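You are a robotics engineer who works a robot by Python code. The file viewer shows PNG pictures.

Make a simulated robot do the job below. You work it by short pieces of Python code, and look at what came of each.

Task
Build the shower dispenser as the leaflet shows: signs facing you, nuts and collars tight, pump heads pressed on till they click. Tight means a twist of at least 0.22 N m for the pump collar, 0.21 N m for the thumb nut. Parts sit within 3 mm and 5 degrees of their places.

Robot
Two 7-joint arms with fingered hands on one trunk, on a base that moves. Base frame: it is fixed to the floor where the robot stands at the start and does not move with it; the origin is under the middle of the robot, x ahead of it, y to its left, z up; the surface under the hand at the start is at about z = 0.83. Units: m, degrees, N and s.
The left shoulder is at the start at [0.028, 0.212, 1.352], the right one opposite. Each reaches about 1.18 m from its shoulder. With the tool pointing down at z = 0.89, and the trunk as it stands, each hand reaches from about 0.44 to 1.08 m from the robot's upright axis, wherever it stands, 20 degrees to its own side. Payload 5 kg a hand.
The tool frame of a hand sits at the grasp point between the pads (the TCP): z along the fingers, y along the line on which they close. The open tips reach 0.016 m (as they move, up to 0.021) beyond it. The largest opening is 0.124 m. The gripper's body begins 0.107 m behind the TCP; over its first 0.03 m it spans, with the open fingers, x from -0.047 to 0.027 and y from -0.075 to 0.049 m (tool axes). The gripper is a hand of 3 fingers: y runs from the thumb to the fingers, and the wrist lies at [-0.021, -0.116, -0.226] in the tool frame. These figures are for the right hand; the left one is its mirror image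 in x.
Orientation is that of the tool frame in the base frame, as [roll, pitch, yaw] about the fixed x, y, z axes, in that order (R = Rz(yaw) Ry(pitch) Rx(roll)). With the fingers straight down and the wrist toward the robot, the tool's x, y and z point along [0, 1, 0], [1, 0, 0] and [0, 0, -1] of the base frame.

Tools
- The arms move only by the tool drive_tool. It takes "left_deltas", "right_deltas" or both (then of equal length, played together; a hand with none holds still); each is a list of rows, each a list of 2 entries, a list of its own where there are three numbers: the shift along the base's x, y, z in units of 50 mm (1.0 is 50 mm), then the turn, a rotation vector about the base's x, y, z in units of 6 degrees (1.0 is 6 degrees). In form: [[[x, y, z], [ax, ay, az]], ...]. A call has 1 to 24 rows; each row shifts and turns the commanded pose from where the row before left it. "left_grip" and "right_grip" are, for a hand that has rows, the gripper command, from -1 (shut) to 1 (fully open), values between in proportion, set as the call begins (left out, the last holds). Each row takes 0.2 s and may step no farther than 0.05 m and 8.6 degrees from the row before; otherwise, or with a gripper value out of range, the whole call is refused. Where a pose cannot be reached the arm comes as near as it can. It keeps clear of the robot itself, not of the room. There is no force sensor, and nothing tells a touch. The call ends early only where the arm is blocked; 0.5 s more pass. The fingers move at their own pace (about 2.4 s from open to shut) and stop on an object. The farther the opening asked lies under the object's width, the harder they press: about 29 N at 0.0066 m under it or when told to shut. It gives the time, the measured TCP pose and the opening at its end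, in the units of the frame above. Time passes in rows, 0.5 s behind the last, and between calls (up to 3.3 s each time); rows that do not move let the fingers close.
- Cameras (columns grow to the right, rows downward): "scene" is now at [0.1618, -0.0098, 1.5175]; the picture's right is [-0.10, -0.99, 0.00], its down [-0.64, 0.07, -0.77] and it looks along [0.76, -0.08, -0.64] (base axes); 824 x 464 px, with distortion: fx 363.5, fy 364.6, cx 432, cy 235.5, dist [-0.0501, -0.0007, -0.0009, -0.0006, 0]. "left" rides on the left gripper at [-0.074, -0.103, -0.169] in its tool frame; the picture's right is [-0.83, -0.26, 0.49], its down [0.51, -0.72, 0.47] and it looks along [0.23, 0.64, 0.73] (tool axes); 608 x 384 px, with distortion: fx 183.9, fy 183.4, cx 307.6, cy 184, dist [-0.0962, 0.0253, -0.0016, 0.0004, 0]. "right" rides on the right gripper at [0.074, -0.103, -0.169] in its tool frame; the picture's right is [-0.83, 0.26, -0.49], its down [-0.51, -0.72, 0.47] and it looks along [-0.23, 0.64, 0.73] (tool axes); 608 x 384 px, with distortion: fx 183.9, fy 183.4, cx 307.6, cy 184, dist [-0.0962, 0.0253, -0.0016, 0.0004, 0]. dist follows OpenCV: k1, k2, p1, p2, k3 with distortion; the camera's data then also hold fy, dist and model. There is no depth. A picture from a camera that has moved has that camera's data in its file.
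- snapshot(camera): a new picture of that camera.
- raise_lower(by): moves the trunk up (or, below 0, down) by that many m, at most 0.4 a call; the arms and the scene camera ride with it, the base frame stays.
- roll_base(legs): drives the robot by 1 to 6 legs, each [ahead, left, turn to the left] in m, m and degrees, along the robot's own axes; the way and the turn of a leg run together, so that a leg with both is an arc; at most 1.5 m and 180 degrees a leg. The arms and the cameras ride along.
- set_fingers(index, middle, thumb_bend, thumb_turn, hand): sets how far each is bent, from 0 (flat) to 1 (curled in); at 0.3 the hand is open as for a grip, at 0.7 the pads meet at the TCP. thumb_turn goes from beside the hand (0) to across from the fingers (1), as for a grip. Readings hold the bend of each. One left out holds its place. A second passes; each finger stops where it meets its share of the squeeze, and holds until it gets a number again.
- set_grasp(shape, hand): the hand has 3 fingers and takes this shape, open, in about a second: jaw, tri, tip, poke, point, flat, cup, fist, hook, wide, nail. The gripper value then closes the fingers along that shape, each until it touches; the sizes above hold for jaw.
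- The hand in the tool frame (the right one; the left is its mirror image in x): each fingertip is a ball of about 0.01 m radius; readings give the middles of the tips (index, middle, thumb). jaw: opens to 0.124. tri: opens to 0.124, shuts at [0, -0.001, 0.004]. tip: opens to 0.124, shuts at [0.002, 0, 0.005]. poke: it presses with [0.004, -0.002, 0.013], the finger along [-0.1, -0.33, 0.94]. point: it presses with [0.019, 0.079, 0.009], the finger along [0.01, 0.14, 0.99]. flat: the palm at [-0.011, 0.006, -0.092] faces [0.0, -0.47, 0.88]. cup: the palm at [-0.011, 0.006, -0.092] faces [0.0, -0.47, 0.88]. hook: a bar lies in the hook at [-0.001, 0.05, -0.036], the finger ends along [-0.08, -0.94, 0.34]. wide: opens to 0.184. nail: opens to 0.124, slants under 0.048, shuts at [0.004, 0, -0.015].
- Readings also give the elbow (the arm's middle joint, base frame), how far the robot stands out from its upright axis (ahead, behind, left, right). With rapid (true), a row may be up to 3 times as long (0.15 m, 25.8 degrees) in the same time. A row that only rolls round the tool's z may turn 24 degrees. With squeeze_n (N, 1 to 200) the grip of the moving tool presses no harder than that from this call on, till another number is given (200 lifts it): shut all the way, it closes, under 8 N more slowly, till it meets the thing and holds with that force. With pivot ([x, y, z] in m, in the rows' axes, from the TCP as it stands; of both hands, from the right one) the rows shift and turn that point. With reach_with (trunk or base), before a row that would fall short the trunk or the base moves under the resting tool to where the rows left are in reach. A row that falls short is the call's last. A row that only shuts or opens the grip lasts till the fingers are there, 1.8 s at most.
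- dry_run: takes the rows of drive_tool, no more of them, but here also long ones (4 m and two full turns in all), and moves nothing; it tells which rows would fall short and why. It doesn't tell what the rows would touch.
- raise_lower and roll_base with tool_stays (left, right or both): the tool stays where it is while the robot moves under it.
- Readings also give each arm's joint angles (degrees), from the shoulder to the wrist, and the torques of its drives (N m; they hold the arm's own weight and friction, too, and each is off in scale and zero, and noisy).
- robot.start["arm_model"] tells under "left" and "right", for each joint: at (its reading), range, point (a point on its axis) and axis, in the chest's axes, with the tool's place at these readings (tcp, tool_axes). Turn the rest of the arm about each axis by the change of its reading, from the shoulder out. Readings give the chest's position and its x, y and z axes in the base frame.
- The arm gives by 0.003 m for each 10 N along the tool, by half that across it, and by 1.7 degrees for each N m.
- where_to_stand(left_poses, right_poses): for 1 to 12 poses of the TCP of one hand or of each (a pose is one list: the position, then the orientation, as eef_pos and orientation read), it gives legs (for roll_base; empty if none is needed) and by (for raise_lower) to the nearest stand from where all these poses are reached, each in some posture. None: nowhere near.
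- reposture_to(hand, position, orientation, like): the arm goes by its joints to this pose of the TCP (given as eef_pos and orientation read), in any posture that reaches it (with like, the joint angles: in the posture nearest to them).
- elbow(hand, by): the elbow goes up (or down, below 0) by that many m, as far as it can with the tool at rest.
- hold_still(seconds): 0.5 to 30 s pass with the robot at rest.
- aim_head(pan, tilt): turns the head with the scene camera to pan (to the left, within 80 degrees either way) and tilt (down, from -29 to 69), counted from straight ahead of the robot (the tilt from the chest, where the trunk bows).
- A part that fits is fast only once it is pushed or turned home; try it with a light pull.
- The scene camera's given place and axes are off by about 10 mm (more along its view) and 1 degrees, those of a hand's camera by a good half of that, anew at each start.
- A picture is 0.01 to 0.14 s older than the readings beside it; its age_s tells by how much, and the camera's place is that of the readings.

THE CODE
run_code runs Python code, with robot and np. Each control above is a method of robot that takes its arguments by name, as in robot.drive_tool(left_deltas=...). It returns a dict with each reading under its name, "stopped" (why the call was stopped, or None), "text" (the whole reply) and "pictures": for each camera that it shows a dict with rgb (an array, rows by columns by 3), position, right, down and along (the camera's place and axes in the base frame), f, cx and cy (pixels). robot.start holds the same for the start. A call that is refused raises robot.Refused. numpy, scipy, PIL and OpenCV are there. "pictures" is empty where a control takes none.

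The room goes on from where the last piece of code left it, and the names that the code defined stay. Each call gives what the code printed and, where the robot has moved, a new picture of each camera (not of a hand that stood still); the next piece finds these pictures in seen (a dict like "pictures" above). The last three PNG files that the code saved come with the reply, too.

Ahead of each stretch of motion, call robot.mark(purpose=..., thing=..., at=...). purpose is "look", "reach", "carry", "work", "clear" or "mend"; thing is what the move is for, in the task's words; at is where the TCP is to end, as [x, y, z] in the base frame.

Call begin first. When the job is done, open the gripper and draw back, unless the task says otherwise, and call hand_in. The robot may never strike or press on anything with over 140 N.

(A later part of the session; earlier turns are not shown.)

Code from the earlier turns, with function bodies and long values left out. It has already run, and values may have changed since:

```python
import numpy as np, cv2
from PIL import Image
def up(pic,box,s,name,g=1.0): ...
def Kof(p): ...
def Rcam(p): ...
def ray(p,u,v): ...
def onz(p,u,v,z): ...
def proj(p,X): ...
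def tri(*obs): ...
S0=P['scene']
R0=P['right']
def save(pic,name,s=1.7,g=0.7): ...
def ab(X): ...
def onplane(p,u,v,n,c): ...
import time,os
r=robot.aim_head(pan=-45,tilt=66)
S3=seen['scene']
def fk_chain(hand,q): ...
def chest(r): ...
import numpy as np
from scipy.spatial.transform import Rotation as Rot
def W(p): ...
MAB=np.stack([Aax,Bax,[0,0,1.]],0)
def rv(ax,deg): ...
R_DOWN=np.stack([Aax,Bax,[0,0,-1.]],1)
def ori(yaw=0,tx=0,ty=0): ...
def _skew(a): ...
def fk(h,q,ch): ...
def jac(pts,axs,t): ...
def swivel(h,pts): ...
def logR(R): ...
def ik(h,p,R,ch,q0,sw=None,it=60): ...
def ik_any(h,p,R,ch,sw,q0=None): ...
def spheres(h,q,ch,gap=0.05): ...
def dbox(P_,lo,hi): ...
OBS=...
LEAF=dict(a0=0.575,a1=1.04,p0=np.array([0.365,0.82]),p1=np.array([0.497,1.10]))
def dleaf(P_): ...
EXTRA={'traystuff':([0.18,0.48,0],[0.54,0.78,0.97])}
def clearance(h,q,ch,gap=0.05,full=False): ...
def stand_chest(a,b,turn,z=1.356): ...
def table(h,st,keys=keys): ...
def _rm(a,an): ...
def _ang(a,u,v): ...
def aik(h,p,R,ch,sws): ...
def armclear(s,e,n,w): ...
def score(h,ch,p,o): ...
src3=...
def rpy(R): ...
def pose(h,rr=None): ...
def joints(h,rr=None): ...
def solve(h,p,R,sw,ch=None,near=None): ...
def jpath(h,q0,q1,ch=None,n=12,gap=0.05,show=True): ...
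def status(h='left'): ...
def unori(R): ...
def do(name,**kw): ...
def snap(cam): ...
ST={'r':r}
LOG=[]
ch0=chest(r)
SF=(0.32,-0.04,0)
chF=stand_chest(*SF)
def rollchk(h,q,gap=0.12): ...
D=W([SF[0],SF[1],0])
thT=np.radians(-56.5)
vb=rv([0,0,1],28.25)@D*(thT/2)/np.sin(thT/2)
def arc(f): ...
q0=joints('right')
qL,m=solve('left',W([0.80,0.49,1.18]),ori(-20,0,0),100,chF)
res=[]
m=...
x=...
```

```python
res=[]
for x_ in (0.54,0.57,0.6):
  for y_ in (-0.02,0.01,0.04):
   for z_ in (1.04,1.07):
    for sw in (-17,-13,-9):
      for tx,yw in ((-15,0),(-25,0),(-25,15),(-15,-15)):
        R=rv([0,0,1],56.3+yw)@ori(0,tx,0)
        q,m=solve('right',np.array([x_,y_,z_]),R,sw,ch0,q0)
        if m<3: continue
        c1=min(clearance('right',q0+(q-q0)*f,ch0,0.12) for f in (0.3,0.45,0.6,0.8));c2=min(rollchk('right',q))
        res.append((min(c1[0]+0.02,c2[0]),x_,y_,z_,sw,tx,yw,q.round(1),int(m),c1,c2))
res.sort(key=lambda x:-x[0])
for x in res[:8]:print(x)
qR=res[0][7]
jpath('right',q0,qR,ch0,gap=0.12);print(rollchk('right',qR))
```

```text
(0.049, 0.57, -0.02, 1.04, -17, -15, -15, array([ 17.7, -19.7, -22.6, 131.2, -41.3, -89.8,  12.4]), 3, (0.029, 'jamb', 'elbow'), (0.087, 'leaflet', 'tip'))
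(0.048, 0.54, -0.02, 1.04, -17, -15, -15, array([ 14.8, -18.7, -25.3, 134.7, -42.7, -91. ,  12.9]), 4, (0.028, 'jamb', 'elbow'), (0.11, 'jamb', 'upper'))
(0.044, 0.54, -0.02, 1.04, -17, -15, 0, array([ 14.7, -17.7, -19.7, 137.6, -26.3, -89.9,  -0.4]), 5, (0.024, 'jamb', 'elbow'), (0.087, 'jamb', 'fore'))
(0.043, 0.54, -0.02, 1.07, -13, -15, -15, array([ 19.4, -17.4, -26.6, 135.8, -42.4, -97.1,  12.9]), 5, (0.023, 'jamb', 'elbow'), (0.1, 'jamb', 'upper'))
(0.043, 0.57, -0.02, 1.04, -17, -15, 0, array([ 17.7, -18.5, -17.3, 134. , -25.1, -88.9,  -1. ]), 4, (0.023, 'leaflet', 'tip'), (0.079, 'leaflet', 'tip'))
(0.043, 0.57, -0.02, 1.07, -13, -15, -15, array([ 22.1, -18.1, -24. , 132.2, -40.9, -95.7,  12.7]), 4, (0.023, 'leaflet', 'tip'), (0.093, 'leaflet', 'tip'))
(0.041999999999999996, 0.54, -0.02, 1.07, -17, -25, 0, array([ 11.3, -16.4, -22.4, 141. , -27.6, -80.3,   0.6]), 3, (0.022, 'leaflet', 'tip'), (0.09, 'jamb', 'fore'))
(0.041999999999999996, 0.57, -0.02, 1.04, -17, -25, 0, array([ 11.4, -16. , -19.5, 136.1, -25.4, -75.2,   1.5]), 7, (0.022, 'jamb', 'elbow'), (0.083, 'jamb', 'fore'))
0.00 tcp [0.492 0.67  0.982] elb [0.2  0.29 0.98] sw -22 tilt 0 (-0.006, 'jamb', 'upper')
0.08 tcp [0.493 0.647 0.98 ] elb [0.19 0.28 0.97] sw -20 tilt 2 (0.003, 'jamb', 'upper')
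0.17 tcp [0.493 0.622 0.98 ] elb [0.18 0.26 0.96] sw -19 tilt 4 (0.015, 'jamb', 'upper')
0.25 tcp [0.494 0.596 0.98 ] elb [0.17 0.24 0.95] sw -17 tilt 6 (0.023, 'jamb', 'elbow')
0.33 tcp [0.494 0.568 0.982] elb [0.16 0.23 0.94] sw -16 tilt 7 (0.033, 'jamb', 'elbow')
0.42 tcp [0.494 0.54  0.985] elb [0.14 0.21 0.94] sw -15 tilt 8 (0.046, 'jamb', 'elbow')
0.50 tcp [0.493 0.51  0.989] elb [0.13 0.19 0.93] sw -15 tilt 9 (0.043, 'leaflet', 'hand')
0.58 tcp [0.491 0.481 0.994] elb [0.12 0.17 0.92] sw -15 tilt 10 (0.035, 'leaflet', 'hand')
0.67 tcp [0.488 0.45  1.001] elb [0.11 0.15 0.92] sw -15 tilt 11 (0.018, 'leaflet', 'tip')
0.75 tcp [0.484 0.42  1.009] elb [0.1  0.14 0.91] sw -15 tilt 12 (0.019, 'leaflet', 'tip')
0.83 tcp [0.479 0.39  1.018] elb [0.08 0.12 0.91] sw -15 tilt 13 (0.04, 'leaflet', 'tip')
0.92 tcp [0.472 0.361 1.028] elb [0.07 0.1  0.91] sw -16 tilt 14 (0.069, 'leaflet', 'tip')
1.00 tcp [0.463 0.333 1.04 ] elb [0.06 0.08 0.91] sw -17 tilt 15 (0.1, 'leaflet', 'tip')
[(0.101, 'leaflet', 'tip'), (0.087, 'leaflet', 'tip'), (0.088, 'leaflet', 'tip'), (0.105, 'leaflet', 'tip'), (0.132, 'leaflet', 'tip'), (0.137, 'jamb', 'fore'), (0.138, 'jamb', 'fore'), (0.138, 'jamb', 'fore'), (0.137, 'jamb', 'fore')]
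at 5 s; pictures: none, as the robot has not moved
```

```python
src4='''
def rows_for(p0,R0,ways,vmax=0.045,wmax=8.0,smooth=True):
    "ways: list of (p,R) or (p,R,n rows); straight pieces"
    rows=[];poses=[]
    for wy in ways:
        p1,R1=np.array(wy[0],float),wy[1];w=logR(R1@R0.T)
        n=wy[2] if len(wy)>2 else max(1,int(np.ceil(max(np.linalg.norm(p1-p0)/vmax,np.degrees(np.linalg.norm(w))/wmax))))
        for k in range(n):
            rows.append([((p1-p0)/n/0.05).tolist(),(np.degrees(w)/n/6).tolist()])
            poses.append((p0+(p1-p0)*(k+1)/n,Rot.from_rotvec(w*(k+1)/n).as_matrix()@R0))
        p0,R0=p1,R1
    return rows,poses
CMD={}
def cmd(h): return CMD.get(h) or pose(h)
def go(h,ways,grip=None,vmax=0.045,wmax=8.0,quiet=False,**kw):
    p0,R0=cmd(h);rows,poses=rows_for(p0,R0,ways,vmax,wmax)
    for i in range(0,len(rows),24):
        a={h+'_deltas':rows[i:i+24]}
        if grip is not None:a[h+'_grip']=float(grip)
        rr=do('drive_tool',**a,**kw)
        if rr['stopped']: CMD.pop(h,None);break
        CMD[h]=poses[min(i+24,len(rows))-1]
    if not quiet:
        status(h);p,R=pose(h);print('   err mm',(ab(p-poses[-1][0])*1000).round(1),'deg',np.degrees(MAB@logR(R@poses[-1][1].T)).round(2))
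    return rr
def repost(h,p,R,q):
    rr=do('reposture_to',hand=h,position=[float(x) for x in p],orientation=rpy(R),like=[float(x) for x in q]);CMD.pop(h,None);status(h);return rr
def mark(purpose,thing,p): robot.mark(purpose=purpose,thing=thing,at=[round(float(x),4) for x in p])
'''
open('kin4.py','w').write(src4);exec(src4)
pR=np.array([0.56,-0.035,1.04]);RR=rv([0,0,1],56.3-15)@ori(0,-15,0)
mark('clear','right hand off the tray',pR)
p,R=pose('right')
rr=go('right',[(p+W([-0.005,-0.07,0.025]),R,3)],grip=-0.6)
print(rr['text'])
qR,m=solve('right',pR,RR,-15,None,joints('right'));print(qR,m)
jpath('right',joints('right'),qR,gap=0.04,n=8)
```

```text
STOPPED drive_tool stopped in row 3 (right hand): the arm was blocked; the commanded pose is now the measured one
t 6.7 stop stopped in row 3 (right hand): the arm was blocked; the commanded pose is now the measured one | right tcp [0.4921 0.6341 0.9932] ori [56.3 -0.2 -0.2] gap 0.0318 sw -21 q [ 46.1 -12.5  19.7 102.3 -10.  -93.6 -21.5] tq [34.22, -1.89, -5.84, 12.7, 0.66, 1.33, 0.14] (0.007, 'jamb', 'upper')
   err mm [  4.2  32.9 -13.8] deg [ 0.06  0.28 -0.  ]
clock: 6.7
left_eef_pos: [0.7058, 0.3625, 1.0878]
left_orientation: [179.9, 0.1, 89.9]
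left_finger_gap: 0.1235
left_shape: jaw
left_bend: [0.3, 0.3, 0.3, 0.97]
left_fingertips: [[-0.0082, 0.0704, 0.0041], [0.0158, 0.0707, 0.0046], [0.0, -0.0718, 0.0019]]
left_joint angles: [44.9, 35.9, -6.5, 109.6, 34.9, -96.8, 16.6]
left_joint torques: [31.46, 13.66, 13.17, 9.92, -0.13, 0.85, 0.38]
left_elbow: [0.2584, 0.4884, 1.0379]
right_eef_pos: [0.7612, -0.2545, 0.9932]
right_orientation: [179.8, -0.2, 90.0]
right_finger_gap: 0.0318
right_shape: jaw
right_bend: [0.6, 0.61, 0.59, 1.0]
right_fingertips: [[0.0083, 0.0245, 0.0052], [-0.015, 0.0243, 0.0057], [0.0006, -0.0274, 0.0045]]
right_joint angles: [46.1, -12.5, 19.7, 102.3, -10.0, -93.6, -21.5]
right_joint torques: [34.22, -1.89, -5.84, 12.7, 0.66, 1.33, 0.14]
right_elbow: [0.3069, -0.1201, 0.972]
right joints allow a turn about the tool's z of: [120.0, -200.0]
trunk travel left (down, up): [-0.534, 0.029]
robot x, y, heading: [0.0018, 0.0013, 0.2]
stands out: [0.834, 0.26, 0.579, 0.329]
chest position: [0.0094, 0.0002, 1.3557]
chest axes: [[0.9726, -0.0001, -0.2325], [-0.0001, 1.0, -0.0009], [0.2325, 0.0009, 0.9726]]
head pan, tilt: [-45.1, 66.0]
stopped in row 3 (right hand): the arm was blocked; the commanded pose is now the measured one
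[ 17.4013 -17.3872 -22.6073 133.4353 -39.7278 -91.4345  12.6794] 5.61284767293013
0.00 tcp [0.492 0.635 0.994] elb [0.19 0.27 0.97] sw -21 tilt 0 (0.007, 'jamb', 'upper')
0.12 tcp [0.49  0.604 0.993] elb [0.18 0.25 0.96] sw -19 tilt 3 (0.02, 'jamb', 'upper')
0.25 tcp [0.488 0.571 0.993] elb [0.16 0.23 0.95] sw -17 tilt 5 (0.029, 'jamb', 'elbow')
0.38 tcp [0.485 0.535 0.996] elb [0.14 0.21 0.93] sw -15 tilt 7 (0.043, 'jamb', 'elbow')
0.50 tcp [0.481 0.497 1.001] elb [0.12 0.19 0.92] sw -14 tilt 9 (0.048, 'leaflet', 'hand')
0.62 tcp [0.476 0.458 1.007] elb [0.11 0.17 0.92] sw -14 tilt 10 (0.052, 'leaflet', 'hand')
0.75 tcp [0.469 0.418 1.016] elb [0.09 0.14 0.91] sw -14 tilt 12 (0.069, 'leaflet', 'tip')
0.88 tcp [0.459 0.378 1.027] elb [0.07 0.12 0.9 ] sw -14 tilt 13 (0.089, 'jamb', 'fore')
1.00 tcp [0.446 0.34  1.04 ] elb [0.05 0.1  0.9 ] sw -15 tilt 15 (0.102, 'jamb', 'upper')
at 7 s; pictures: scene, right
```

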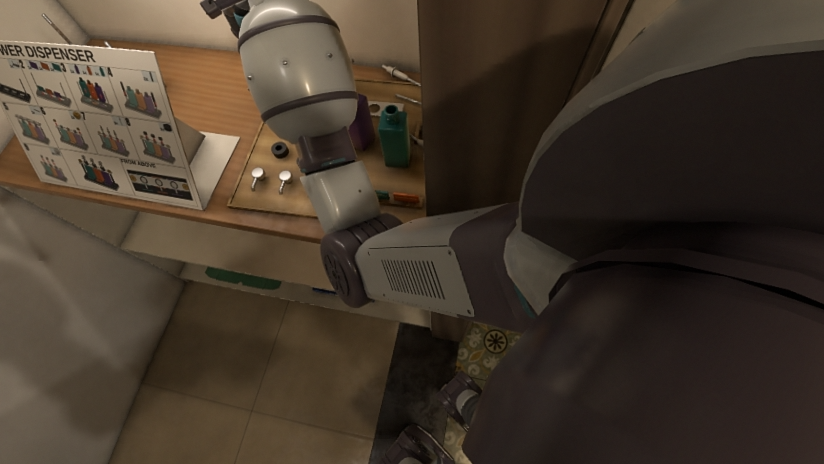

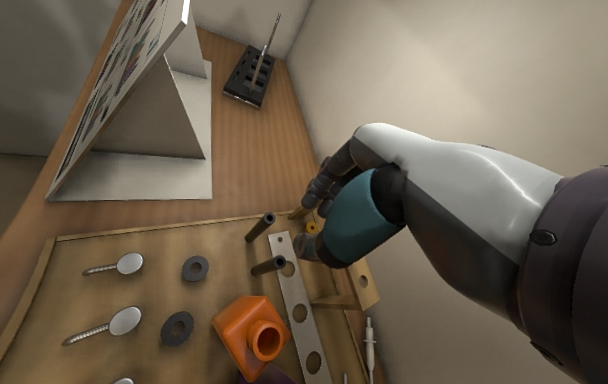

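```python
R1=dict(seen['right']);S4=dict(seen['scene'])
for d in ([-0.004,-0.035,0.012],[-0.004,-0.1,0.03]):
    print(robot.dry_run(right_deltas=[[(W(d)/0.05).tolist(),[0,0,0]]])['text'])
print('leaflet top right',[ab(x) if i==0 else x for i,x in enumerate(tri((S0,439,200),(S3,154,52),(R1,183,22)))])
print('orange top',[ab(x) if i==0 else x for i,x in enumerate(tri((R0,219,367),(R1,268,341)))])
print('sleeve',[ab(x) if i==0 else x for i,x in enumerate(tri((S0,493,253),(R0,241.5,217),(R1,269,219)))])
def leg_to(a,b,turn,rr=None):
    x,y,hd=(rr or ST['r'])['robot x, y, heading'];dt=np.radians(turn+33.7-90-hd)
    D=rv([0,0,1],-hd)@(W([a,b,0])-[x,y,0]);v=rv([0,0,1],-np.degrees(dt/2))@D*((dt/2)/np.sin(dt/2) if abs(dt)>1e-6 else 1)
    return [float(v[0]),float(v[1]),float(np.degrees(dt))]
def legchk(leg,qs,n=8):
    x,y,hd=ST['r']['robot x, y, heading'];c,Rc=chest(ST['r']);o=np.array([x,y,0])
    for f in np.linspace(0,1,n+1):
        t_=np.radians(leg[2])*f;d=rv([0,0,1],hd+np.degrees(t_/2))@np.array([leg[0],leg[1],0])*f*(np.sinc(t_/2/np.pi));Rz=rv([0,0,1],np.degrees(t_))
        ch=(o+d+Rz@(c-o),Rz@Rc);bl=o+d+rv([0,0,1],hd)@Rz@np.array([-0.24,0.17,0])
        print(ab(o+d)[:2].round(2),'backleft',ab(bl)[:2].round(2),[(h,ab(fk(h,q,ch)[2]).round(2),clearance(h,q,ch,ST['r'][h+'_finger_gap'])) for h,q in qs.items()])
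leg=leg_to(0.28,-0.08,35);print(leg)
legchk(leg,{'right':joints('right'),'left':joints('left')})
```

```text
every row is in reach
right fingertips at the last pose, as now bent (base frame): [[0.755, -0.22, 1.003], [0.759, -0.243, 1.001], [0.719, -0.228, 1.003]]
every row is in reach
right fingertips at the last pose, as now bent (base frame): [[0.719, -0.166, 1.021], [0.723, -0.189, 1.019], [0.683, -0.174, 1.021]]
leaflet top right [array([0.6021, 0.5038, 1.0911]), [0.0031, 0.0034, 0.0042]]
orange top [array([0.4028, 0.5654, 0.9909]), [0.0006, 0.0006]]
sleeve [array([0.5196, 0.6049, 0.9391]), [0.0003, 0.0005, 0.0007]]
[0.14405344062766098, 0.25255705284873803, -21.499999999999996]
[ 0. -0.] backleft [-0.1  -0.27] [('right', array([0.49, 0.63, 0.99]), (0.007, 'jamb', 'upper')), ('left', array([0.79, 0.09, 1.09]), (0.163, 'opp', 'elbow'))]
[ 0.04 -0.02] backleft [-0.06 -0.29] [('right', array([0.49, 0.64, 0.99]), (0.024, 'jamb', 'upper')), ('left', array([0.82, 0.11, 1.09]), (0.169, 'opp', 'elbow'))]
[ 0.07 -0.03] backleft [-0.01 -0.31] [('right', array([0.5 , 0.65, 0.99]), (0.043, 'jamb', 'upper')), ('left', array([0.84, 0.14, 1.09]), (0.177, 'opp', 'elbow'))]
[ 0.1  -0.04] backleft [ 0.04 -0.33] [('right', array([0.5 , 0.66, 0.99]), (0.048, 'traystuff', 'fore')), ('left', array([0.87, 0.16, 1.09]), (0.187, 'opp', 'elbow'))]
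[ 0.14 -0.05] backleft [ 0.08 -0.34] [('right', array([0.5 , 0.66, 0.99]), (0.049, 'traystuff', 'fore')), ('left', array([0.89, 0.18, 1.09]), (0.199, 'opp', 'elbow'))]
[ 0.17 -0.06] backleft [ 0.13 -0.35] [('right', array([0.5 , 0.67, 0.99]), (0.049, 'traystuff', 'fore')), ('left', array([0.92, 0.21, 1.09]), (0.194, 'leaflet', 'tip'))]
[ 0.21 -0.07] backleft [ 0.18 -0.36] [('right', array([0.5 , 0.68, 0.99]), (0.048, 'traystuff', 'fore')), ('left', array([0.94, 0.24, 1.09]), (0.168, 'leaflet', 'tip'))]
[ 0.24 -0.08] backleft [ 0.23 -0.37] [('right', array([0.5 , 0.68, 0.99]), (0.048, 'traystuff', 'fore')), ('left', array([0.96, 0.27, 1.09]), (0.141, 'leaflet', 'tip'))]
[ 0.28 -0.08] backleft [ 0.28 -0.37] [('right', array([0.5 , 0.69, 0.99]), (0.047, 'traystuff', 'fore')), ('left', array([0.98, 0.29, 1.09]), (0.112, 'leaflet', 'tip'))]
at 7 s; pictures: scene, right
```

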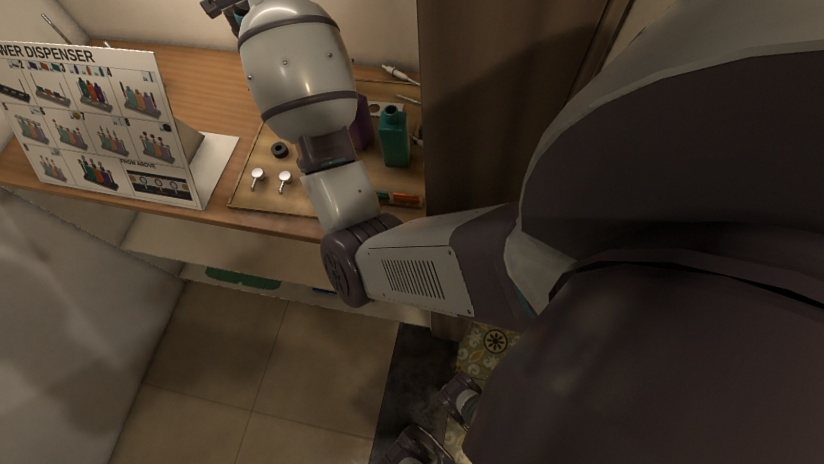

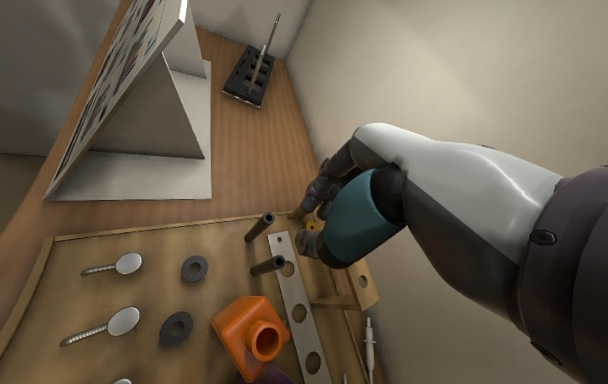

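```python
mark('reach','stand in the aisle for the base',W([0.50,0.69,0.99]))
rr=do('roll_base',legs=[leg])
print(rr['text']);status('right');status('left')
x,y,hd=rr['robot x, y, heading'];print(ab([x,y,0]),hd+56.3)
```

```text
clock: 10.1
left_eef_pos: [0.9786, 0.3012, 1.088]
left_orientation: [180.0, 0.0, 68.7]
left_finger_gap: 0.1235
left_shape: jaw
left_bend: [0.3, 0.3, 0.3, 0.97]
left_fingertips: [[-0.0082, 0.0704, 0.0041], [0.0158, 0.0707, 0.0046], [0.0, -0.0718, 0.0019]]
left_joint angles: [44.9, 35.9, -6.5, 109.6, 34.9, -96.8, 16.6]
left_joint torques: [31.17, 14.15, 12.83, 10.54, -0.39, 0.83, 0.44]
left_elbow: [0.6098, 0.5824, 1.0374]
right_eef_pos: [0.804, -0.2919, 0.9942]
right_orientation: [179.8, -0.2, 68.7]
right_finger_gap: 0.0257
right_shape: jaw
right_bend: [0.62, 0.62, 0.62, 1.0]
right_fingertips: [[0.0076, 0.0214, 0.0056], [-0.0154, 0.0226, 0.0042], [0.0002, -0.0242, 0.0029]]
right_joint angles: [46.1, -12.5, 19.7, 102.3, -10.0, -93.6, -21.5]
right_joint torques: [34.41, -2.3, -6.14, 12.47, 0.77, 1.46, 0.17]
right_elbow: [0.4349, -0.0027, 0.9769]
trunk travel left (down, up): [-0.534, 0.029]
robot x, y, heading: [0.1867, 0.2203, -21.2]
stands out: [0.832, 0.26, 0.578, 0.331]
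chest position: [0.1958, 0.218, 1.3549]
chest axes: [[0.9064, -0.3527, -0.2323], [0.3628, 0.9319, 0.0005], [0.2163, -0.0848, 0.9726]]
head pan, tilt: [-45.1, 66.0]
t 10.1 stop None | right tcp [0.5069 0.6889 0.9942] ori [35.  -0.2 -0.2] gap 0.0257 sw -21 q [ 46.1 -12.5  19.7 102.3 -10.  -93.6 -21.5] tq [34.41, -2.3, -6.14, 12.47, 0.77, 1.46, 0.17] (0.046, 'traystuff', 'fore')
t 10.1 stop None | left tcp [0.9813 0.2924 1.088 ] ori [35.  0.  0.] gap 0.1235 sw 34 q [ 44.9  35.9  -6.5 109.6  34.9 -96.8  16.6] tq [31.17, 14.15, 12.83, 10.54, -0.39, 0.83, 0.44] (0.115, 'leaflet', 'tip')
[ 0.2776 -0.0797  0.    ] 35.099999999999994
at 10 s; pictures: scene, right, left
```

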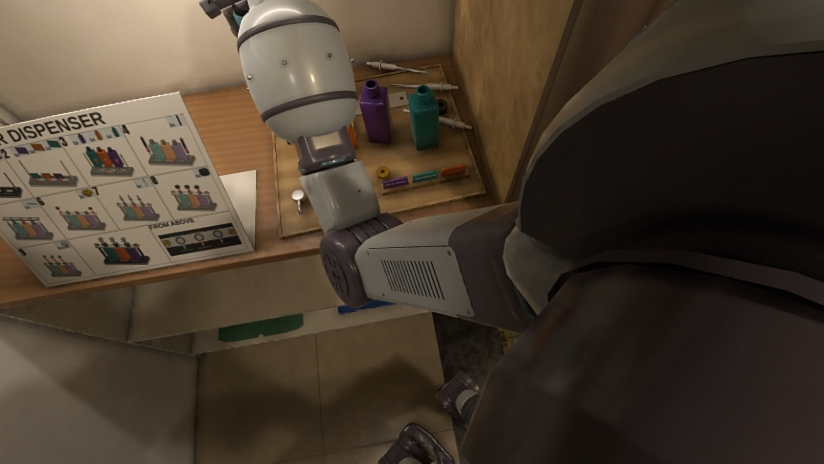

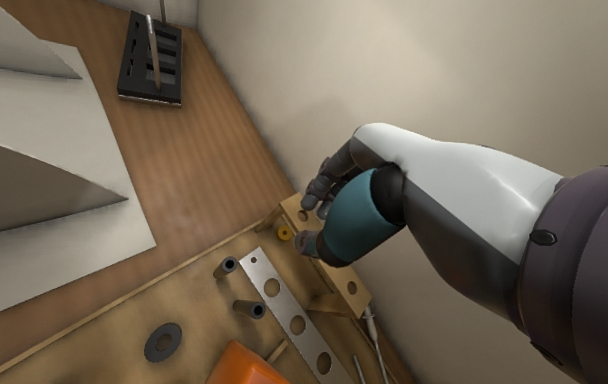

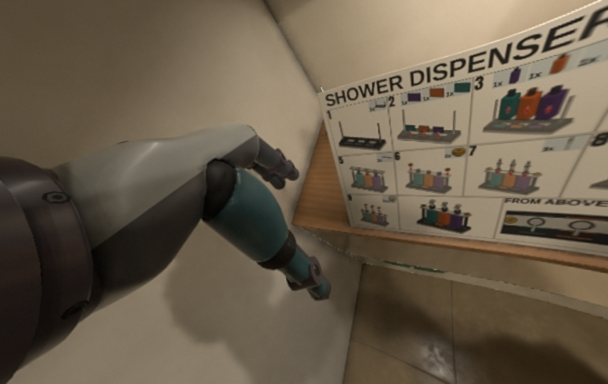

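```python
S5=dict(seen['scene']);R2=dict(seen['right']);L1=dict(seen['left'])
def rect(p,corners,size,name,g=0.8):
    c=[np.array(x) for x in corners];w,h=size
    uu,vv=np.meshgrid(np.linspace(0,1,w),np.linspace(0,1,h))
    X=c[0]+uu[...,None]*(c[1]-c[0])+vv[...,None]*(c[2]-c[0])
    uv=proj(p,X.reshape(-1,3)).reshape(h,w,2).astype(np.float32)
    im=cv2.remap(p['rgb'],uv[...,0],uv[...,1],cv2.INTER_CUBIC)
    im=(255*(im/255.)**g).astype(np.uint8)
    if name: Image.fromarray(im).save(name)
    return im
rect(L1,[W([1.05,0.51,1.10]),W([0.58,0.51,1.10]),W([1.05,0.36,0.81])],(1500,1040),'a.png')
rect(S5,[W([1.05,0.51,1.10]),W([0.58,0.51,1.10]),W([1.05,0.36,0.81])],(1500,1040),'b.png')
up(S5,(340,45,500,215),7,'c.png',0.65)
```

```text
at 10 s; pictures: a.png, b.png, c.png
```

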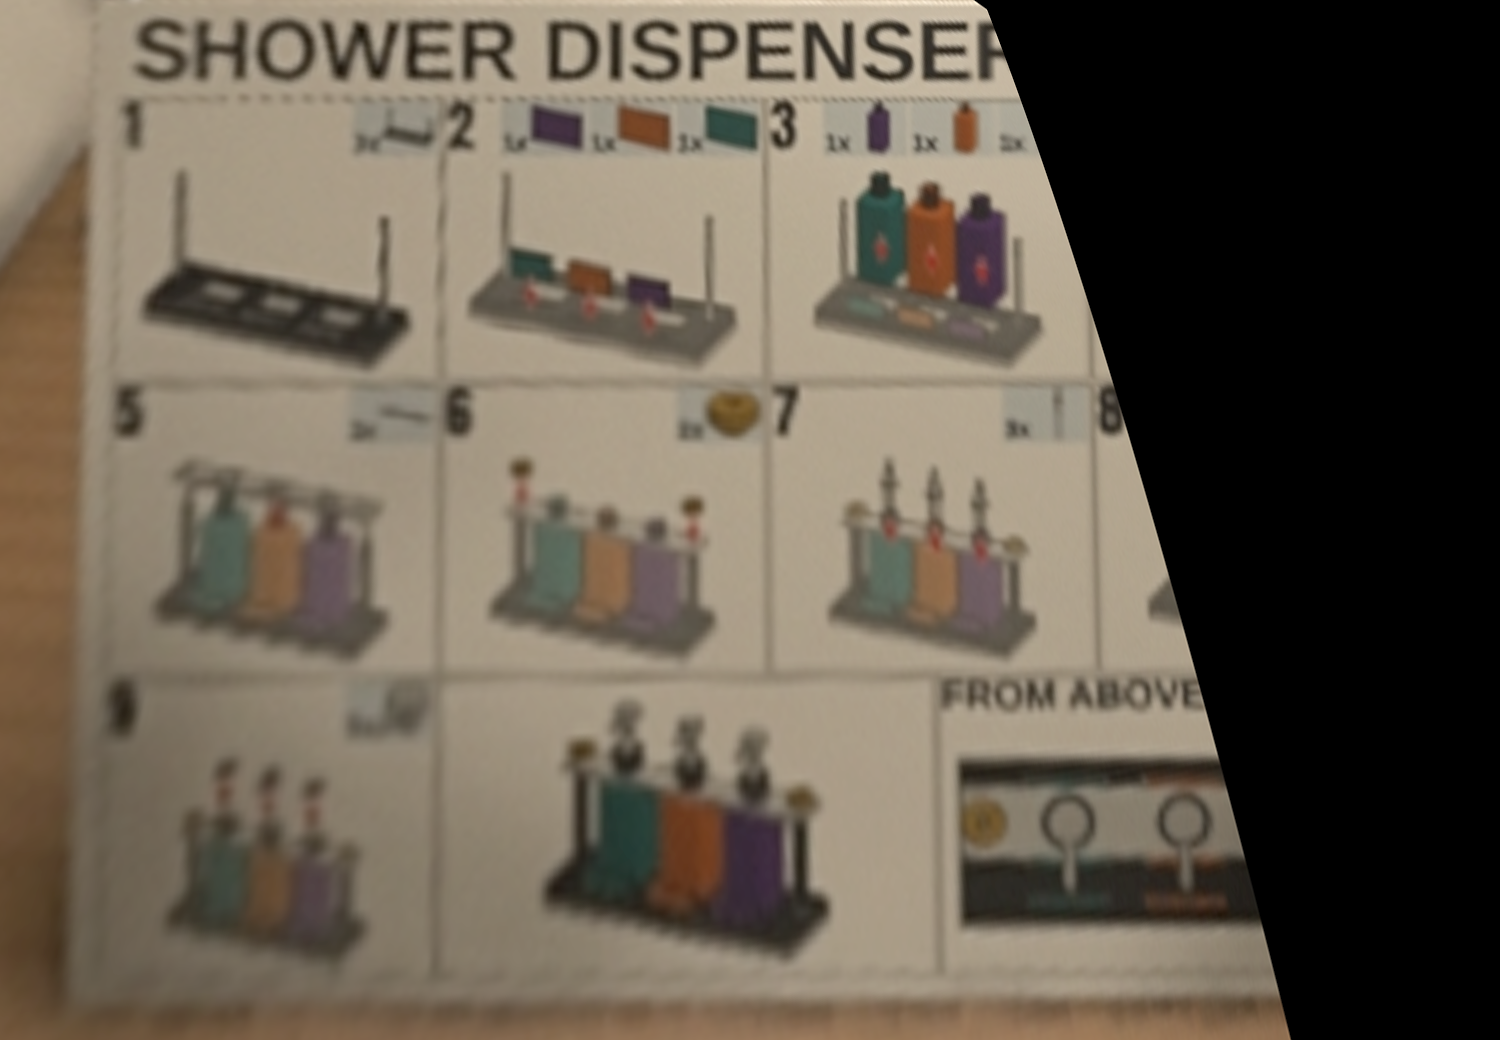

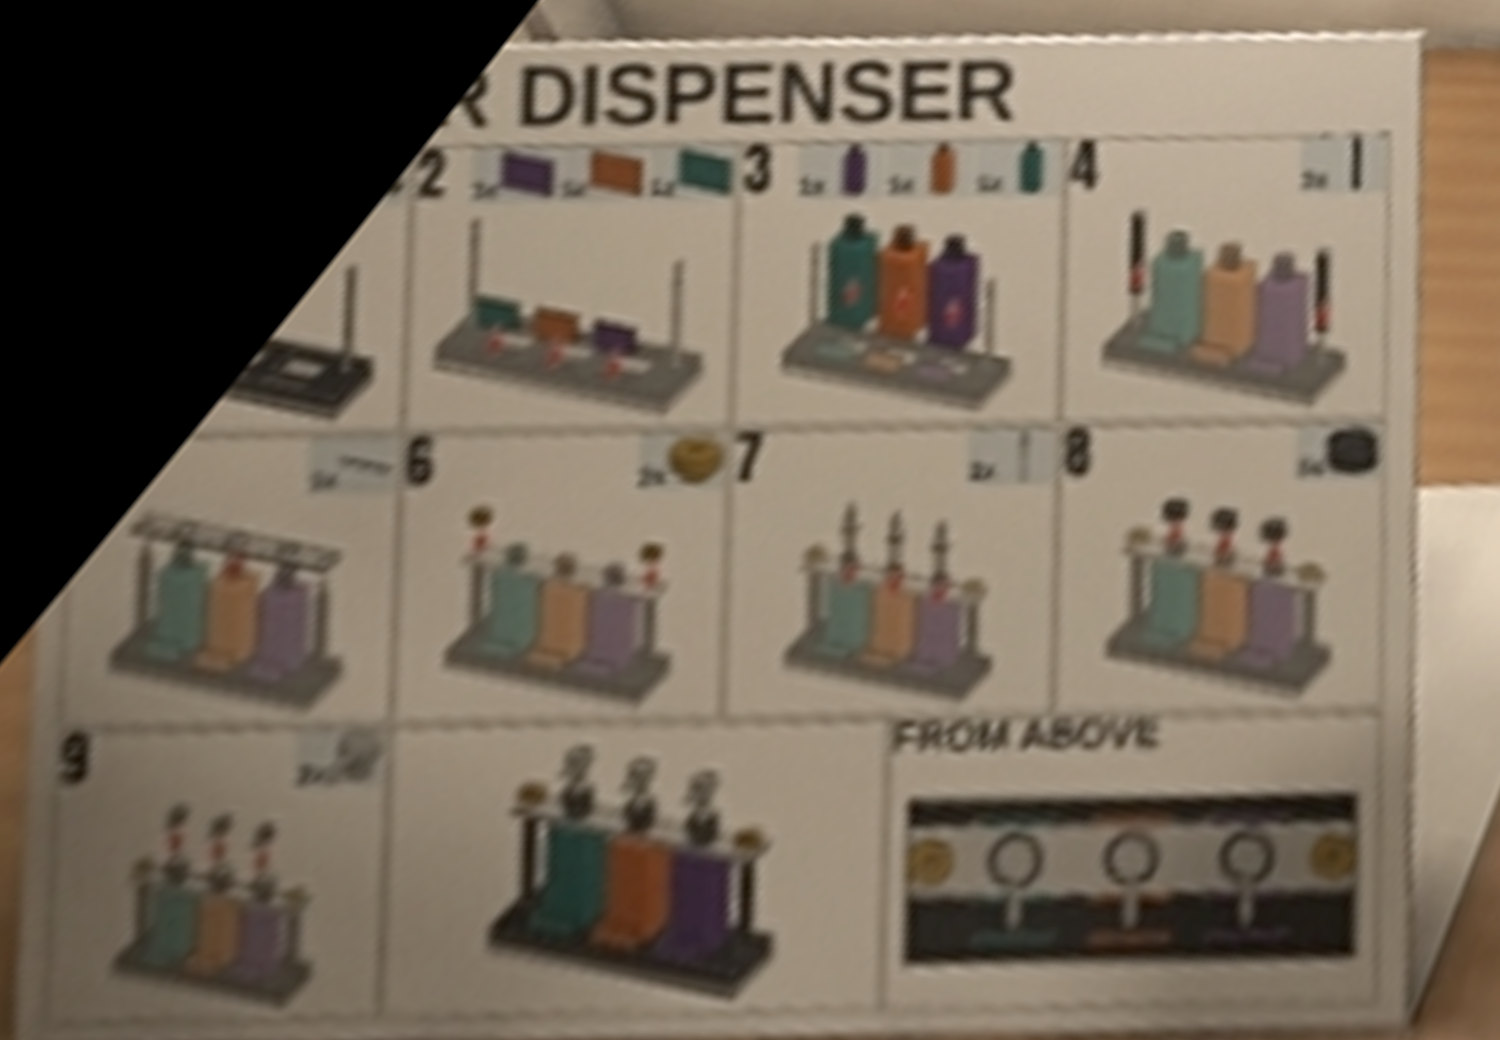

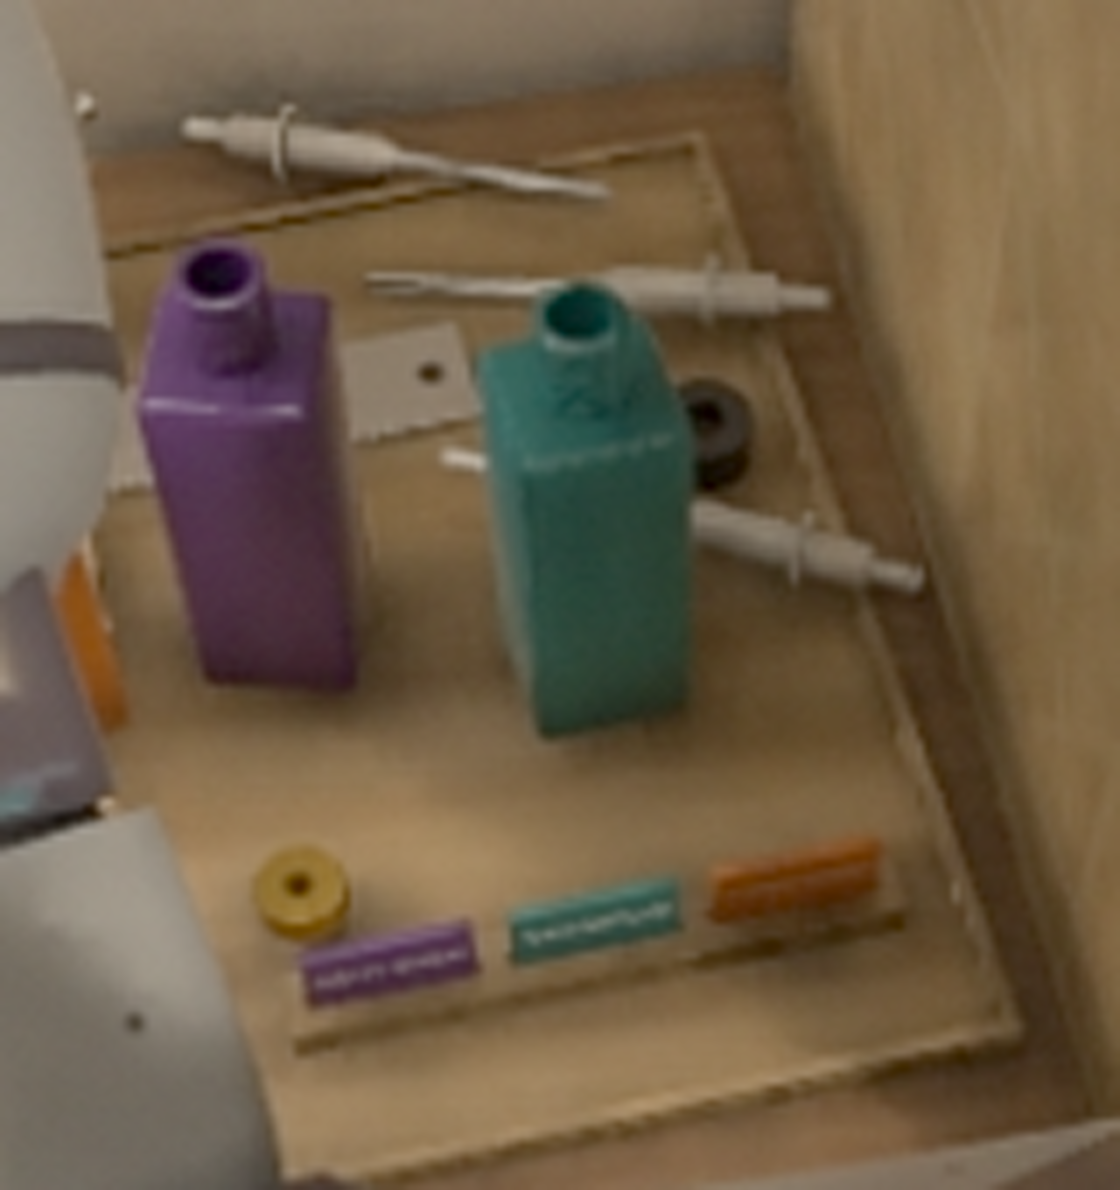

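```python
OBS['jamb']=([-0.01,0.315,0],[0.115,2,3]);LEAF.update(a0=0.59,p1=np.array([0.505,1.098]))
EXTRA['traystuff']=([0.19,0.52,0],[0.44,0.62,0.995]);EXTRA['traystuff2']=([0.3,0.58,0],[0.54,0.80,0.945])
ch=chest(ST['r']);q0=joints('right')
pA=W([0.44,0.27,1.03]);RA=ori(35,-10,0)
qA,m=solve('right',pA,RA,12,None,q0);print(qA,m)
jpath('right',q0,qA,gap=0.03,n=10)
qP=np.array([-8,12,-10,75,0,-40,0.])
jpath('right',qA,qP,gap=0.03,n=8)
chF=stand_chest(0.32,-0.04,0)
pts,axs,t,R=fk('right',qP,chF);print(ab(pts[3]),ab(pts[5]),ab(t),clearance('right',qP,chF,0.03))
print('rel',fk('right',qP,(np.array([0.007,0,1.356]),rv([0,1,0],13.4)))[0][[3,5]])
```

```text
[  13.5995   13.2166  -36.3697  156.4661  -19.0673 -109.8403   27.8719] -12.466065777754153
0.00 tcp [0.507 0.69  0.993] elb [0.36 0.24 0.97] sw -21 tilt 1 (0.046, 'traystuff', 'fore')
0.10 tcp [0.495 0.67  1.008] elb [0.33 0.24 0.96] sw -16 tilt 3 (0.059, 'traystuff', 'fore')
0.20 tcp [0.489 0.644 1.021] elb [0.31 0.23 0.94] sw -11 tilt 6 (0.066, 'upshelf', 'wrist')
0.30 tcp [0.486 0.611 1.03 ] elb [0.28 0.22 0.92] sw -6 tilt 9 (0.078, 'desk', 'elbow')
0.40 tcp [0.486 0.573 1.036] elb [0.25 0.21 0.91] sw -1 tilt 11 (0.078, 'desk', 'elbow')
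0.50 tcp [0.485 0.53  1.039] elb [0.22 0.2  0.9 ] sw 3 tilt 12 (0.076, 'leaflet', 'hand')
0.60 tcp [0.484 0.483 1.038] elb [0.19 0.19 0.89] sw 6 tilt 13 (0.066, 'leaflet', 'hand')
0.70 tcp [0.48  0.432 1.036] elb [0.16 0.18 0.89] sw 9 tilt 13 (0.074, 'jamb', 'elbow')
0.80 tcp [0.472 0.379 1.033] elb [0.13 0.17 0.88] sw 11 tilt 13 (0.08, 'jamb', 'elbow')
0.90 tcp [0.458 0.324 1.031] elb [0.1  0.15 0.88] sw 12 tilt 11 (0.092, 'jamb', 'elbow')
1.00 tcp [0.44 0.27 1.03] elb [0.07 0.14 0.88] sw 12 tilt 10 (0.105, 'jamb', 'elbow')
0.00 tcp [0.44 0.27 1.03] elb [0.07 0.14 0.88] sw 12 tilt 10 (0.105, 'jamb', 'elbow')
0.12 tcp [0.467 0.301 0.96 ] elb [0.05 0.12 0.88] sw 11 tilt 8 (0.11, 'jamb', 'fore')
0.25 tcp [0.479 0.329 0.878] elb [0.04 0.11 0.88] sw 11 tilt 8 (0.082, 'leaflet', 'hand')
0.38 tcp [0.473 0.349 0.787] elb [0.03 0.09 0.88] sw 11 tilt 10 (0.003, 'desk', 'hand')
0.50 tcp [0.449 0.358 0.691] elb [0.02 0.07 0.88] sw 11 tilt 13 (-0.084, 'desk', 'hand')
0.62 tcp [0.406 0.355 0.594] elb [0.   0.05 0.89] sw 12 tilt 16 (-0.085, 'desk', 'hand')
0.75 tcp [0.346 0.338 0.502] elb [-0.01  0.04  0.89] sw 15 tilt 19 (-0.071, 'desk', 'hand')
0.88 tcp [0.271 0.307 0.418] elb [-0.02  0.02  0.89] sw 20 tilt 23 (-0.043, 'desk', 'hand')
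1.00 tcp [0.183 0.26  0.347] elb [-0.03  0.    0.9 ] sw 31 tilt 26 (-0.001, 'desk', 'hand')
[ 0.015  -0.1519  0.9015] [0.0549 0.1719 0.6019] [0.0462 0.1825 0.3479] (0.037, 'jamb', 'hand')
rel [[-0.1119 -0.305   0.9015]
 [ 0.2119 -0.2651  0.6019]]
at 10 s; pictures: none, as the robot has not moved
```

```python
def selfclear(h,q,ch,rr=None):
    x,y,hd=(rr or ST['r'])['robot x, y, heading']
    S=spheres(h,q,ch,0.03);P_=np.array([s[1] for s in S])[2:];r_=np.array([s[2] for s in S])[2:]
    Pr=(P_-[x,y,0])@rv([0,0,1],hd)
    d1=dbox(Pr,[-0.15,-0.11,0.95],[0.09,0.11,1.4])-0.03;d2=dbox(Pr,[-0.2,-0.16,0],[0.12,0.16,0.95])-0.03
    d3=np.linalg.norm(Pr-[0.1,0,1.56],axis=1)-0.12
    return float((np.minimum(np.minimum(d1,d2),d3)-r_).min())
def segmin(h,qa,qb,n=6,gap=0.03,f0=0):
    ch=chest(ST['r']);return min(min(clearance(h,qa+(qb-qa)*f,ch,gap)[0],selfclear(h,qa+(qb-qa)*f,ch)+0.03) for f in np.linspace(f0,1,n+1)[1:])
print(selfclear('right',q0,ch))
rng=np.random.default_rng(0);best=[]
t0=time.time()
while time.time()-t0<40:
    p=W([rng.uniform(0.38,0.55),rng.uniform(0.15,0.3),rng.uniform(0.88,1.02)]);o=(rng.uniform(20,95),rng.uniform(-45,0),rng.uniform(-20,20));sw=rng.uniform(-10,45)
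    qA,m=solve('right',p,ori(*o),sw,None,q0)
    if m<3: continue
    c1=segmin('right',q0,qA,8,f0=0.1)
    if c1<0.02: continue
    for k in range(6):
        qP=np.array([rng.uniform(-25,10),rng.uniform(8,25),rng.uniform(-45,0),rng.uniform(25,60),qA[4]*0.5,rng.uniform(-50,0),qA[6]*0.5])
        c2=segmin('right',qA,qP,8);best.append((min(c1,c2),c1,c2,ab(p).round(2),np.round(o),round(sw),qA.round(0),qP.round(0)))
best.sort(key=lambda x:-x[0])
for b_ in best[:6]:print(b_)
```

```text
0.07635298175282668
(0.001, 0.021, 0.001, array([0.52, 0.25, 0.91]), array([ 86., -21.,   6.]), 22, array([  1.,  24., -26., 140.,  23., -59., -12.]), array([-23.,  20., -13.,  32.,  11., -29.,  -6.]))
(-0.029, 0.022, -0.029, array([0.49, 0.28, 0.91]), array([74., -0., -9.]), 22, array([ 12.,  20., -21., 137.,  31., -88.,   3.]), array([-15.,  16., -29.,  36.,  16., -49.,   2.]))
(-0.032, 0.025, -0.032, array([0.5 , 0.27, 0.9 ]), array([73., -5., -6.]), 23, array([  8.,  22., -24., 139.,  25., -79.,   4.]), array([  5.,  19., -41.,  30.,  13., -34.,   2.]))
(-0.033, 0.025, -0.033, array([0.5 , 0.27, 0.9 ]), array([73., -5., -6.]), 23, array([  8.,  22., -24., 139.,  25., -79.,   4.]), array([  0.,  10., -26.,  54.,  13., -47.,   2.]))
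(-0.04061627319899347, 0.020024933595316874, -0.04061627319899347, array([0.51, 0.26, 0.94]), array([ 80., -14., -14.]), 19, array([  7.,  18., -16., 138.,  42., -78.,  -7.]), array([ -8.,  18., -35.,  37.,  21., -34.,  -4.]))
(-0.041, 0.021, -0.041, array([0.52, 0.25, 0.91]), array([ 86., -21.,   6.]), 22, array([  1.,  24., -26., 140.,  23., -59., -12.]), array([  4.,  25., -34.,  38.,  11., -14.,  -6.]))
at 10 s; pictures: none, as the robot has not moved
```

```python
pL=W([0.86,0.33,1.18]);RL=ori(10,0,0)
qL,m=solve('left',pL,RL,100,None,joints('left'));print(qL,m)
jpath('left',joints('left'),qL,gap=0.12,n=8)
print([round(selfclear('left',joints('left')+(qL-joints('left'))*f,ch),3) for f in np.linspace(0,1,5)])
for sw in (0,30,60,80,100):
    q,m=solve('left',W([0.86,0.46,1.18]),RL,sw,None,qL);print(sw,q.round(0),int(m),clearance('left',q,ch,0.12))
```

```text
[ 128.7042   62.4223 -113.8879  114.8718   81.2388  -51.2299   31.9449] 29.12824265544691
0.00 tcp [0.981 0.291 1.088] elb [ 0.83 -0.15  1.04] sw 34 tilt 1 (0.123, 'leaflet', 'tip')
0.12 tcp [0.932 0.362 1.146] elb [ 0.87 -0.12  1.09] sw 42 tilt 6 (0.092, 'leaflet', 'tip')
0.25 tcp [0.884 0.405 1.184] elb [ 0.9  -0.1   1.15] sw 51 tilt 10 (0.107, 'leaflet', 'tip')
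0.38 tcp [0.846 0.426 1.204] elb [ 0.92 -0.1   1.21] sw 61 tilt 12 (0.117, 'upshelf', 'tip')
0.50 tcp [0.823 0.429 1.208] elb [ 0.94 -0.11  1.27] sw 71 tilt 12 (0.112, 'upshelf', 'tip')
0.62 tcp [0.817 0.417 1.204] elb [ 0.94 -0.12  1.33] sw 80 tilt 11 (0.119, 'leaflet', 'tip')
0.75 tcp [0.824 0.394 1.196] elb [ 0.95 -0.15  1.38] sw 88 tilt 9 (0.113, 'leaflet', 'tip')
0.88 tcp [0.84  0.364 1.188] elb [ 0.94 -0.18  1.41] sw 95 tilt 5 (0.115, 'leaflet', 'tip')
1.00 tcp [0.86 0.33 1.18] elb [ 0.94 -0.22  1.44] sw 100 tilt 1 (0.129, 'leaflet', 'tip')
[0.237, 0.306, 0.336, 0.35, 0.358]
0 [  61.    1.    1.   99.   17. -112.  -16.] 3 (0.091, 'leaflet', 'tip')
30 [  65.   23.  -20.   99.   42. -100.    6.] 14 (0.091, 'leaflet', 'tip')
60 [ 79.  41. -49.  99.  61. -82.  20.] 33 (0.091, 'leaflet', 'tip')
80 [ 98.  48. -75.  99.  72. -67.  27.] 45 (0.091, 'leaflet', 'tip')
100 [ 119.   48. -105.   99.   82.  -52.   31.] 41 (0.091, 'leaflet', 'tip')
at 10 s; pictures: none, as the robot has not moved
```

```python
mark('reach','base of the dispenser',W([0.86,0.46,1.18]))
t0=ST['r']['clock']
rr=repost('left',pL,RL,qL);print(rr['text'][-400:])
rr=go('left',[(W([0.86,0.46,1.18]),RL,5)],grip=-0.1)
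print(rr['text'])
```

```text
t 15.4 stop None | left tcp [0.8611 0.3296 1.1798] ori [9.9 0.  0.1] gap 0.1238 sw 97 q [ 124.1   63.4 -108.   115.2   80.2  -53.7   31.5] tq [30.76, -11.59, 20.64, -2.1, -0.57, 0.64, 0.31] (0.127, 'leaflet', 'tip')
1.5]
right_joint torques: [34.6, -1.95, -6.11, 12.28, 0.66, 1.42, 0.16]
right_elbow: [0.4323, -0.0036, 0.9746]
trunk travel left (down, up): [-0.534, 0.029]
robot x, y, heading: [0.1871, 0.2205, -21.2]
stands out: [0.832, 0.26, 0.712, 0.33]
chest position: [0.1986, 0.2186, 1.3551]
chest axes: [[0.9057, -0.3527, -0.2351], [0.3629, 0.9318, 0.0], [0.219, -0.0853, 0.972]]
head pan, tilt: [-45.1, 66.0]
t 17.7 stop None | left tcp [0.8595 0.4622 1.1782] ori [9.9 0.1 0. ] gap 0.0552 sw 102 q [ 120.8   47.3 -107.7   98.6   82.7  -50.5   31.2] tq [40.24, -6.99, 22.26, -2.43, -0.5, 0.69, 0.37] (0.087, 'leaflet', 'tip')
   err mm [-0.5  2.2 -1.8] deg [ 0.1  -0.02 -0.1 ]
clock: 17.7
left_eef_pos: [0.9715, 0.0923, 1.1782]
left_orientation: [-179.9, 0.0, 43.6]
left_finger_gap: 0.0552
left_shape: jaw
left_bend: [0.52, 0.52, 0.52, 1.0]
left_fingertips: [[-0.0086, 0.0368, 0.0044], [0.0146, 0.0385, 0.0054], [0.0001, -0.0379, 0.0031]]
left_joint angles: [120.8, 47.3, -107.7, 98.6, 82.7, -50.5, 31.2]
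left_joint torques: [40.24, -6.99, 22.26, -2.43, -0.5, 0.69, 0.37]
left_elbow: [0.7268, 0.5926, 1.4463]
right_eef_pos: [0.8063, -0.2921, 0.9925]
right_orientation: [179.9, -0.1, 68.7]
right_finger_gap: 0.0257
right_shape: jaw
right_bend: [0.62, 0.62, 0.62, 1.0]
right_fingertips: [[0.0076, 0.0214, 0.0056], [-0.0154, 0.0226, 0.0042], [0.0002, -0.0242, 0.0029]]
right_joint angles: [46.0, -12.5, 19.7, 102.2, -10.0, -93.6, -21.5]
right_joint torques: [35.73, -2.32, -6.18, 12.69, 0.66, 1.34, 0.09]
right_elbow: [0.433, -0.0012, 0.9738]
left joints allow a turn about the tool's z of: [180.0, -160.0]
trunk travel left (down, up): [-0.534, 0.029]
robot x, y, heading: [0.187, 0.2205, -21.2]
stands out: [0.862, 0.26, 0.63, 0.33]
chest position: [0.1977, 0.2191, 1.3564]
chest axes: [[0.9065, -0.353, -0.2317], [0.3629, 0.9318, 0.0], [0.2159, -0.0841, 0.9728]]
head pan, tilt: [-45.1, 66.0]
at 18 s; pictures: scene, left
```

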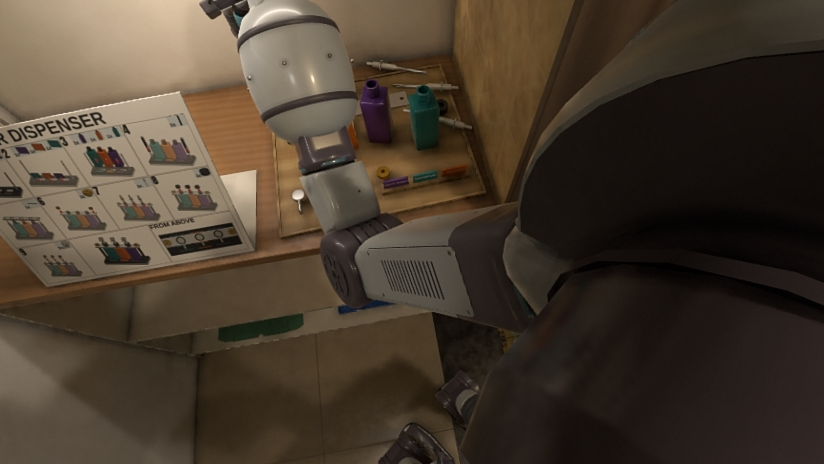

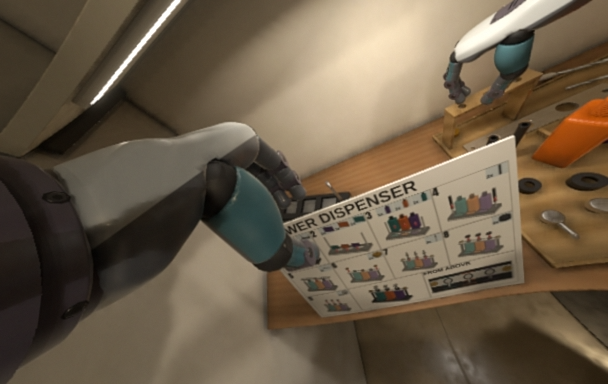

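```python
L2=dict(seen['left'])
def simrows(h,q,poses,ch=None,w=None):
    ch=ch or chest(ST['r']);q=np.array(q,float);out=[];Wt=np.ones(7) if w is None else np.array(w,float)
    for p,R in poses:
        for k in range(8):
            pts,axs,t,Rt=fk(h,q,ch);J=jac(pts,axs,t);e=np.r_[p-t,logR(R@Rt.T)]
            if np.linalg.norm(e)<1e-4:break
            Jw=J*Wt;dq=np.degrees(Wt*(J.T@np.linalg.solve(Jw@J.T+1e-6*np.eye(6),e)));mx=np.abs(dq).max()
            q=q+dq*min(1,6/mx)
        out.append(q.copy())
    return out
qs=np.array([124.1,63.4,-108.,115.2,80.2,-53.7,31.5])
rows,poses=rows_for(pL,RL,[(W([0.86,0.46,1.18]),RL,10)])
o=simrows('left',qs,poses);print(o[-1].round(1),swivel('left',fk('left',o[-1],chest(ST['r']))[0]),joints('left'))
r0=LOG[0][1];rows,poses=rows_for(*pose('right',r),[(*pose('right',r0),5)])
o=simrows('right',joints('right',r),poses,chest(r));print(o[-1].round(1),joints('right',r0))
up(L2,(420,0,608,260),5,'a.png',0.7)
```

```text
[ 120.4   47.6 -106.9   99.    82.3  -51.1   31.4] 101.18132234611053 [ 120.8   47.3 -107.7   98.6   82.7  -50.5   31.2]
[ 46.4 -13.5  20.8 102.2 -11.  -93.4 -22.7] [ 46.1 -12.5  19.7 102.3 -10.  -93.6 -21.5]
at 18 s; pictures: a.png
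```

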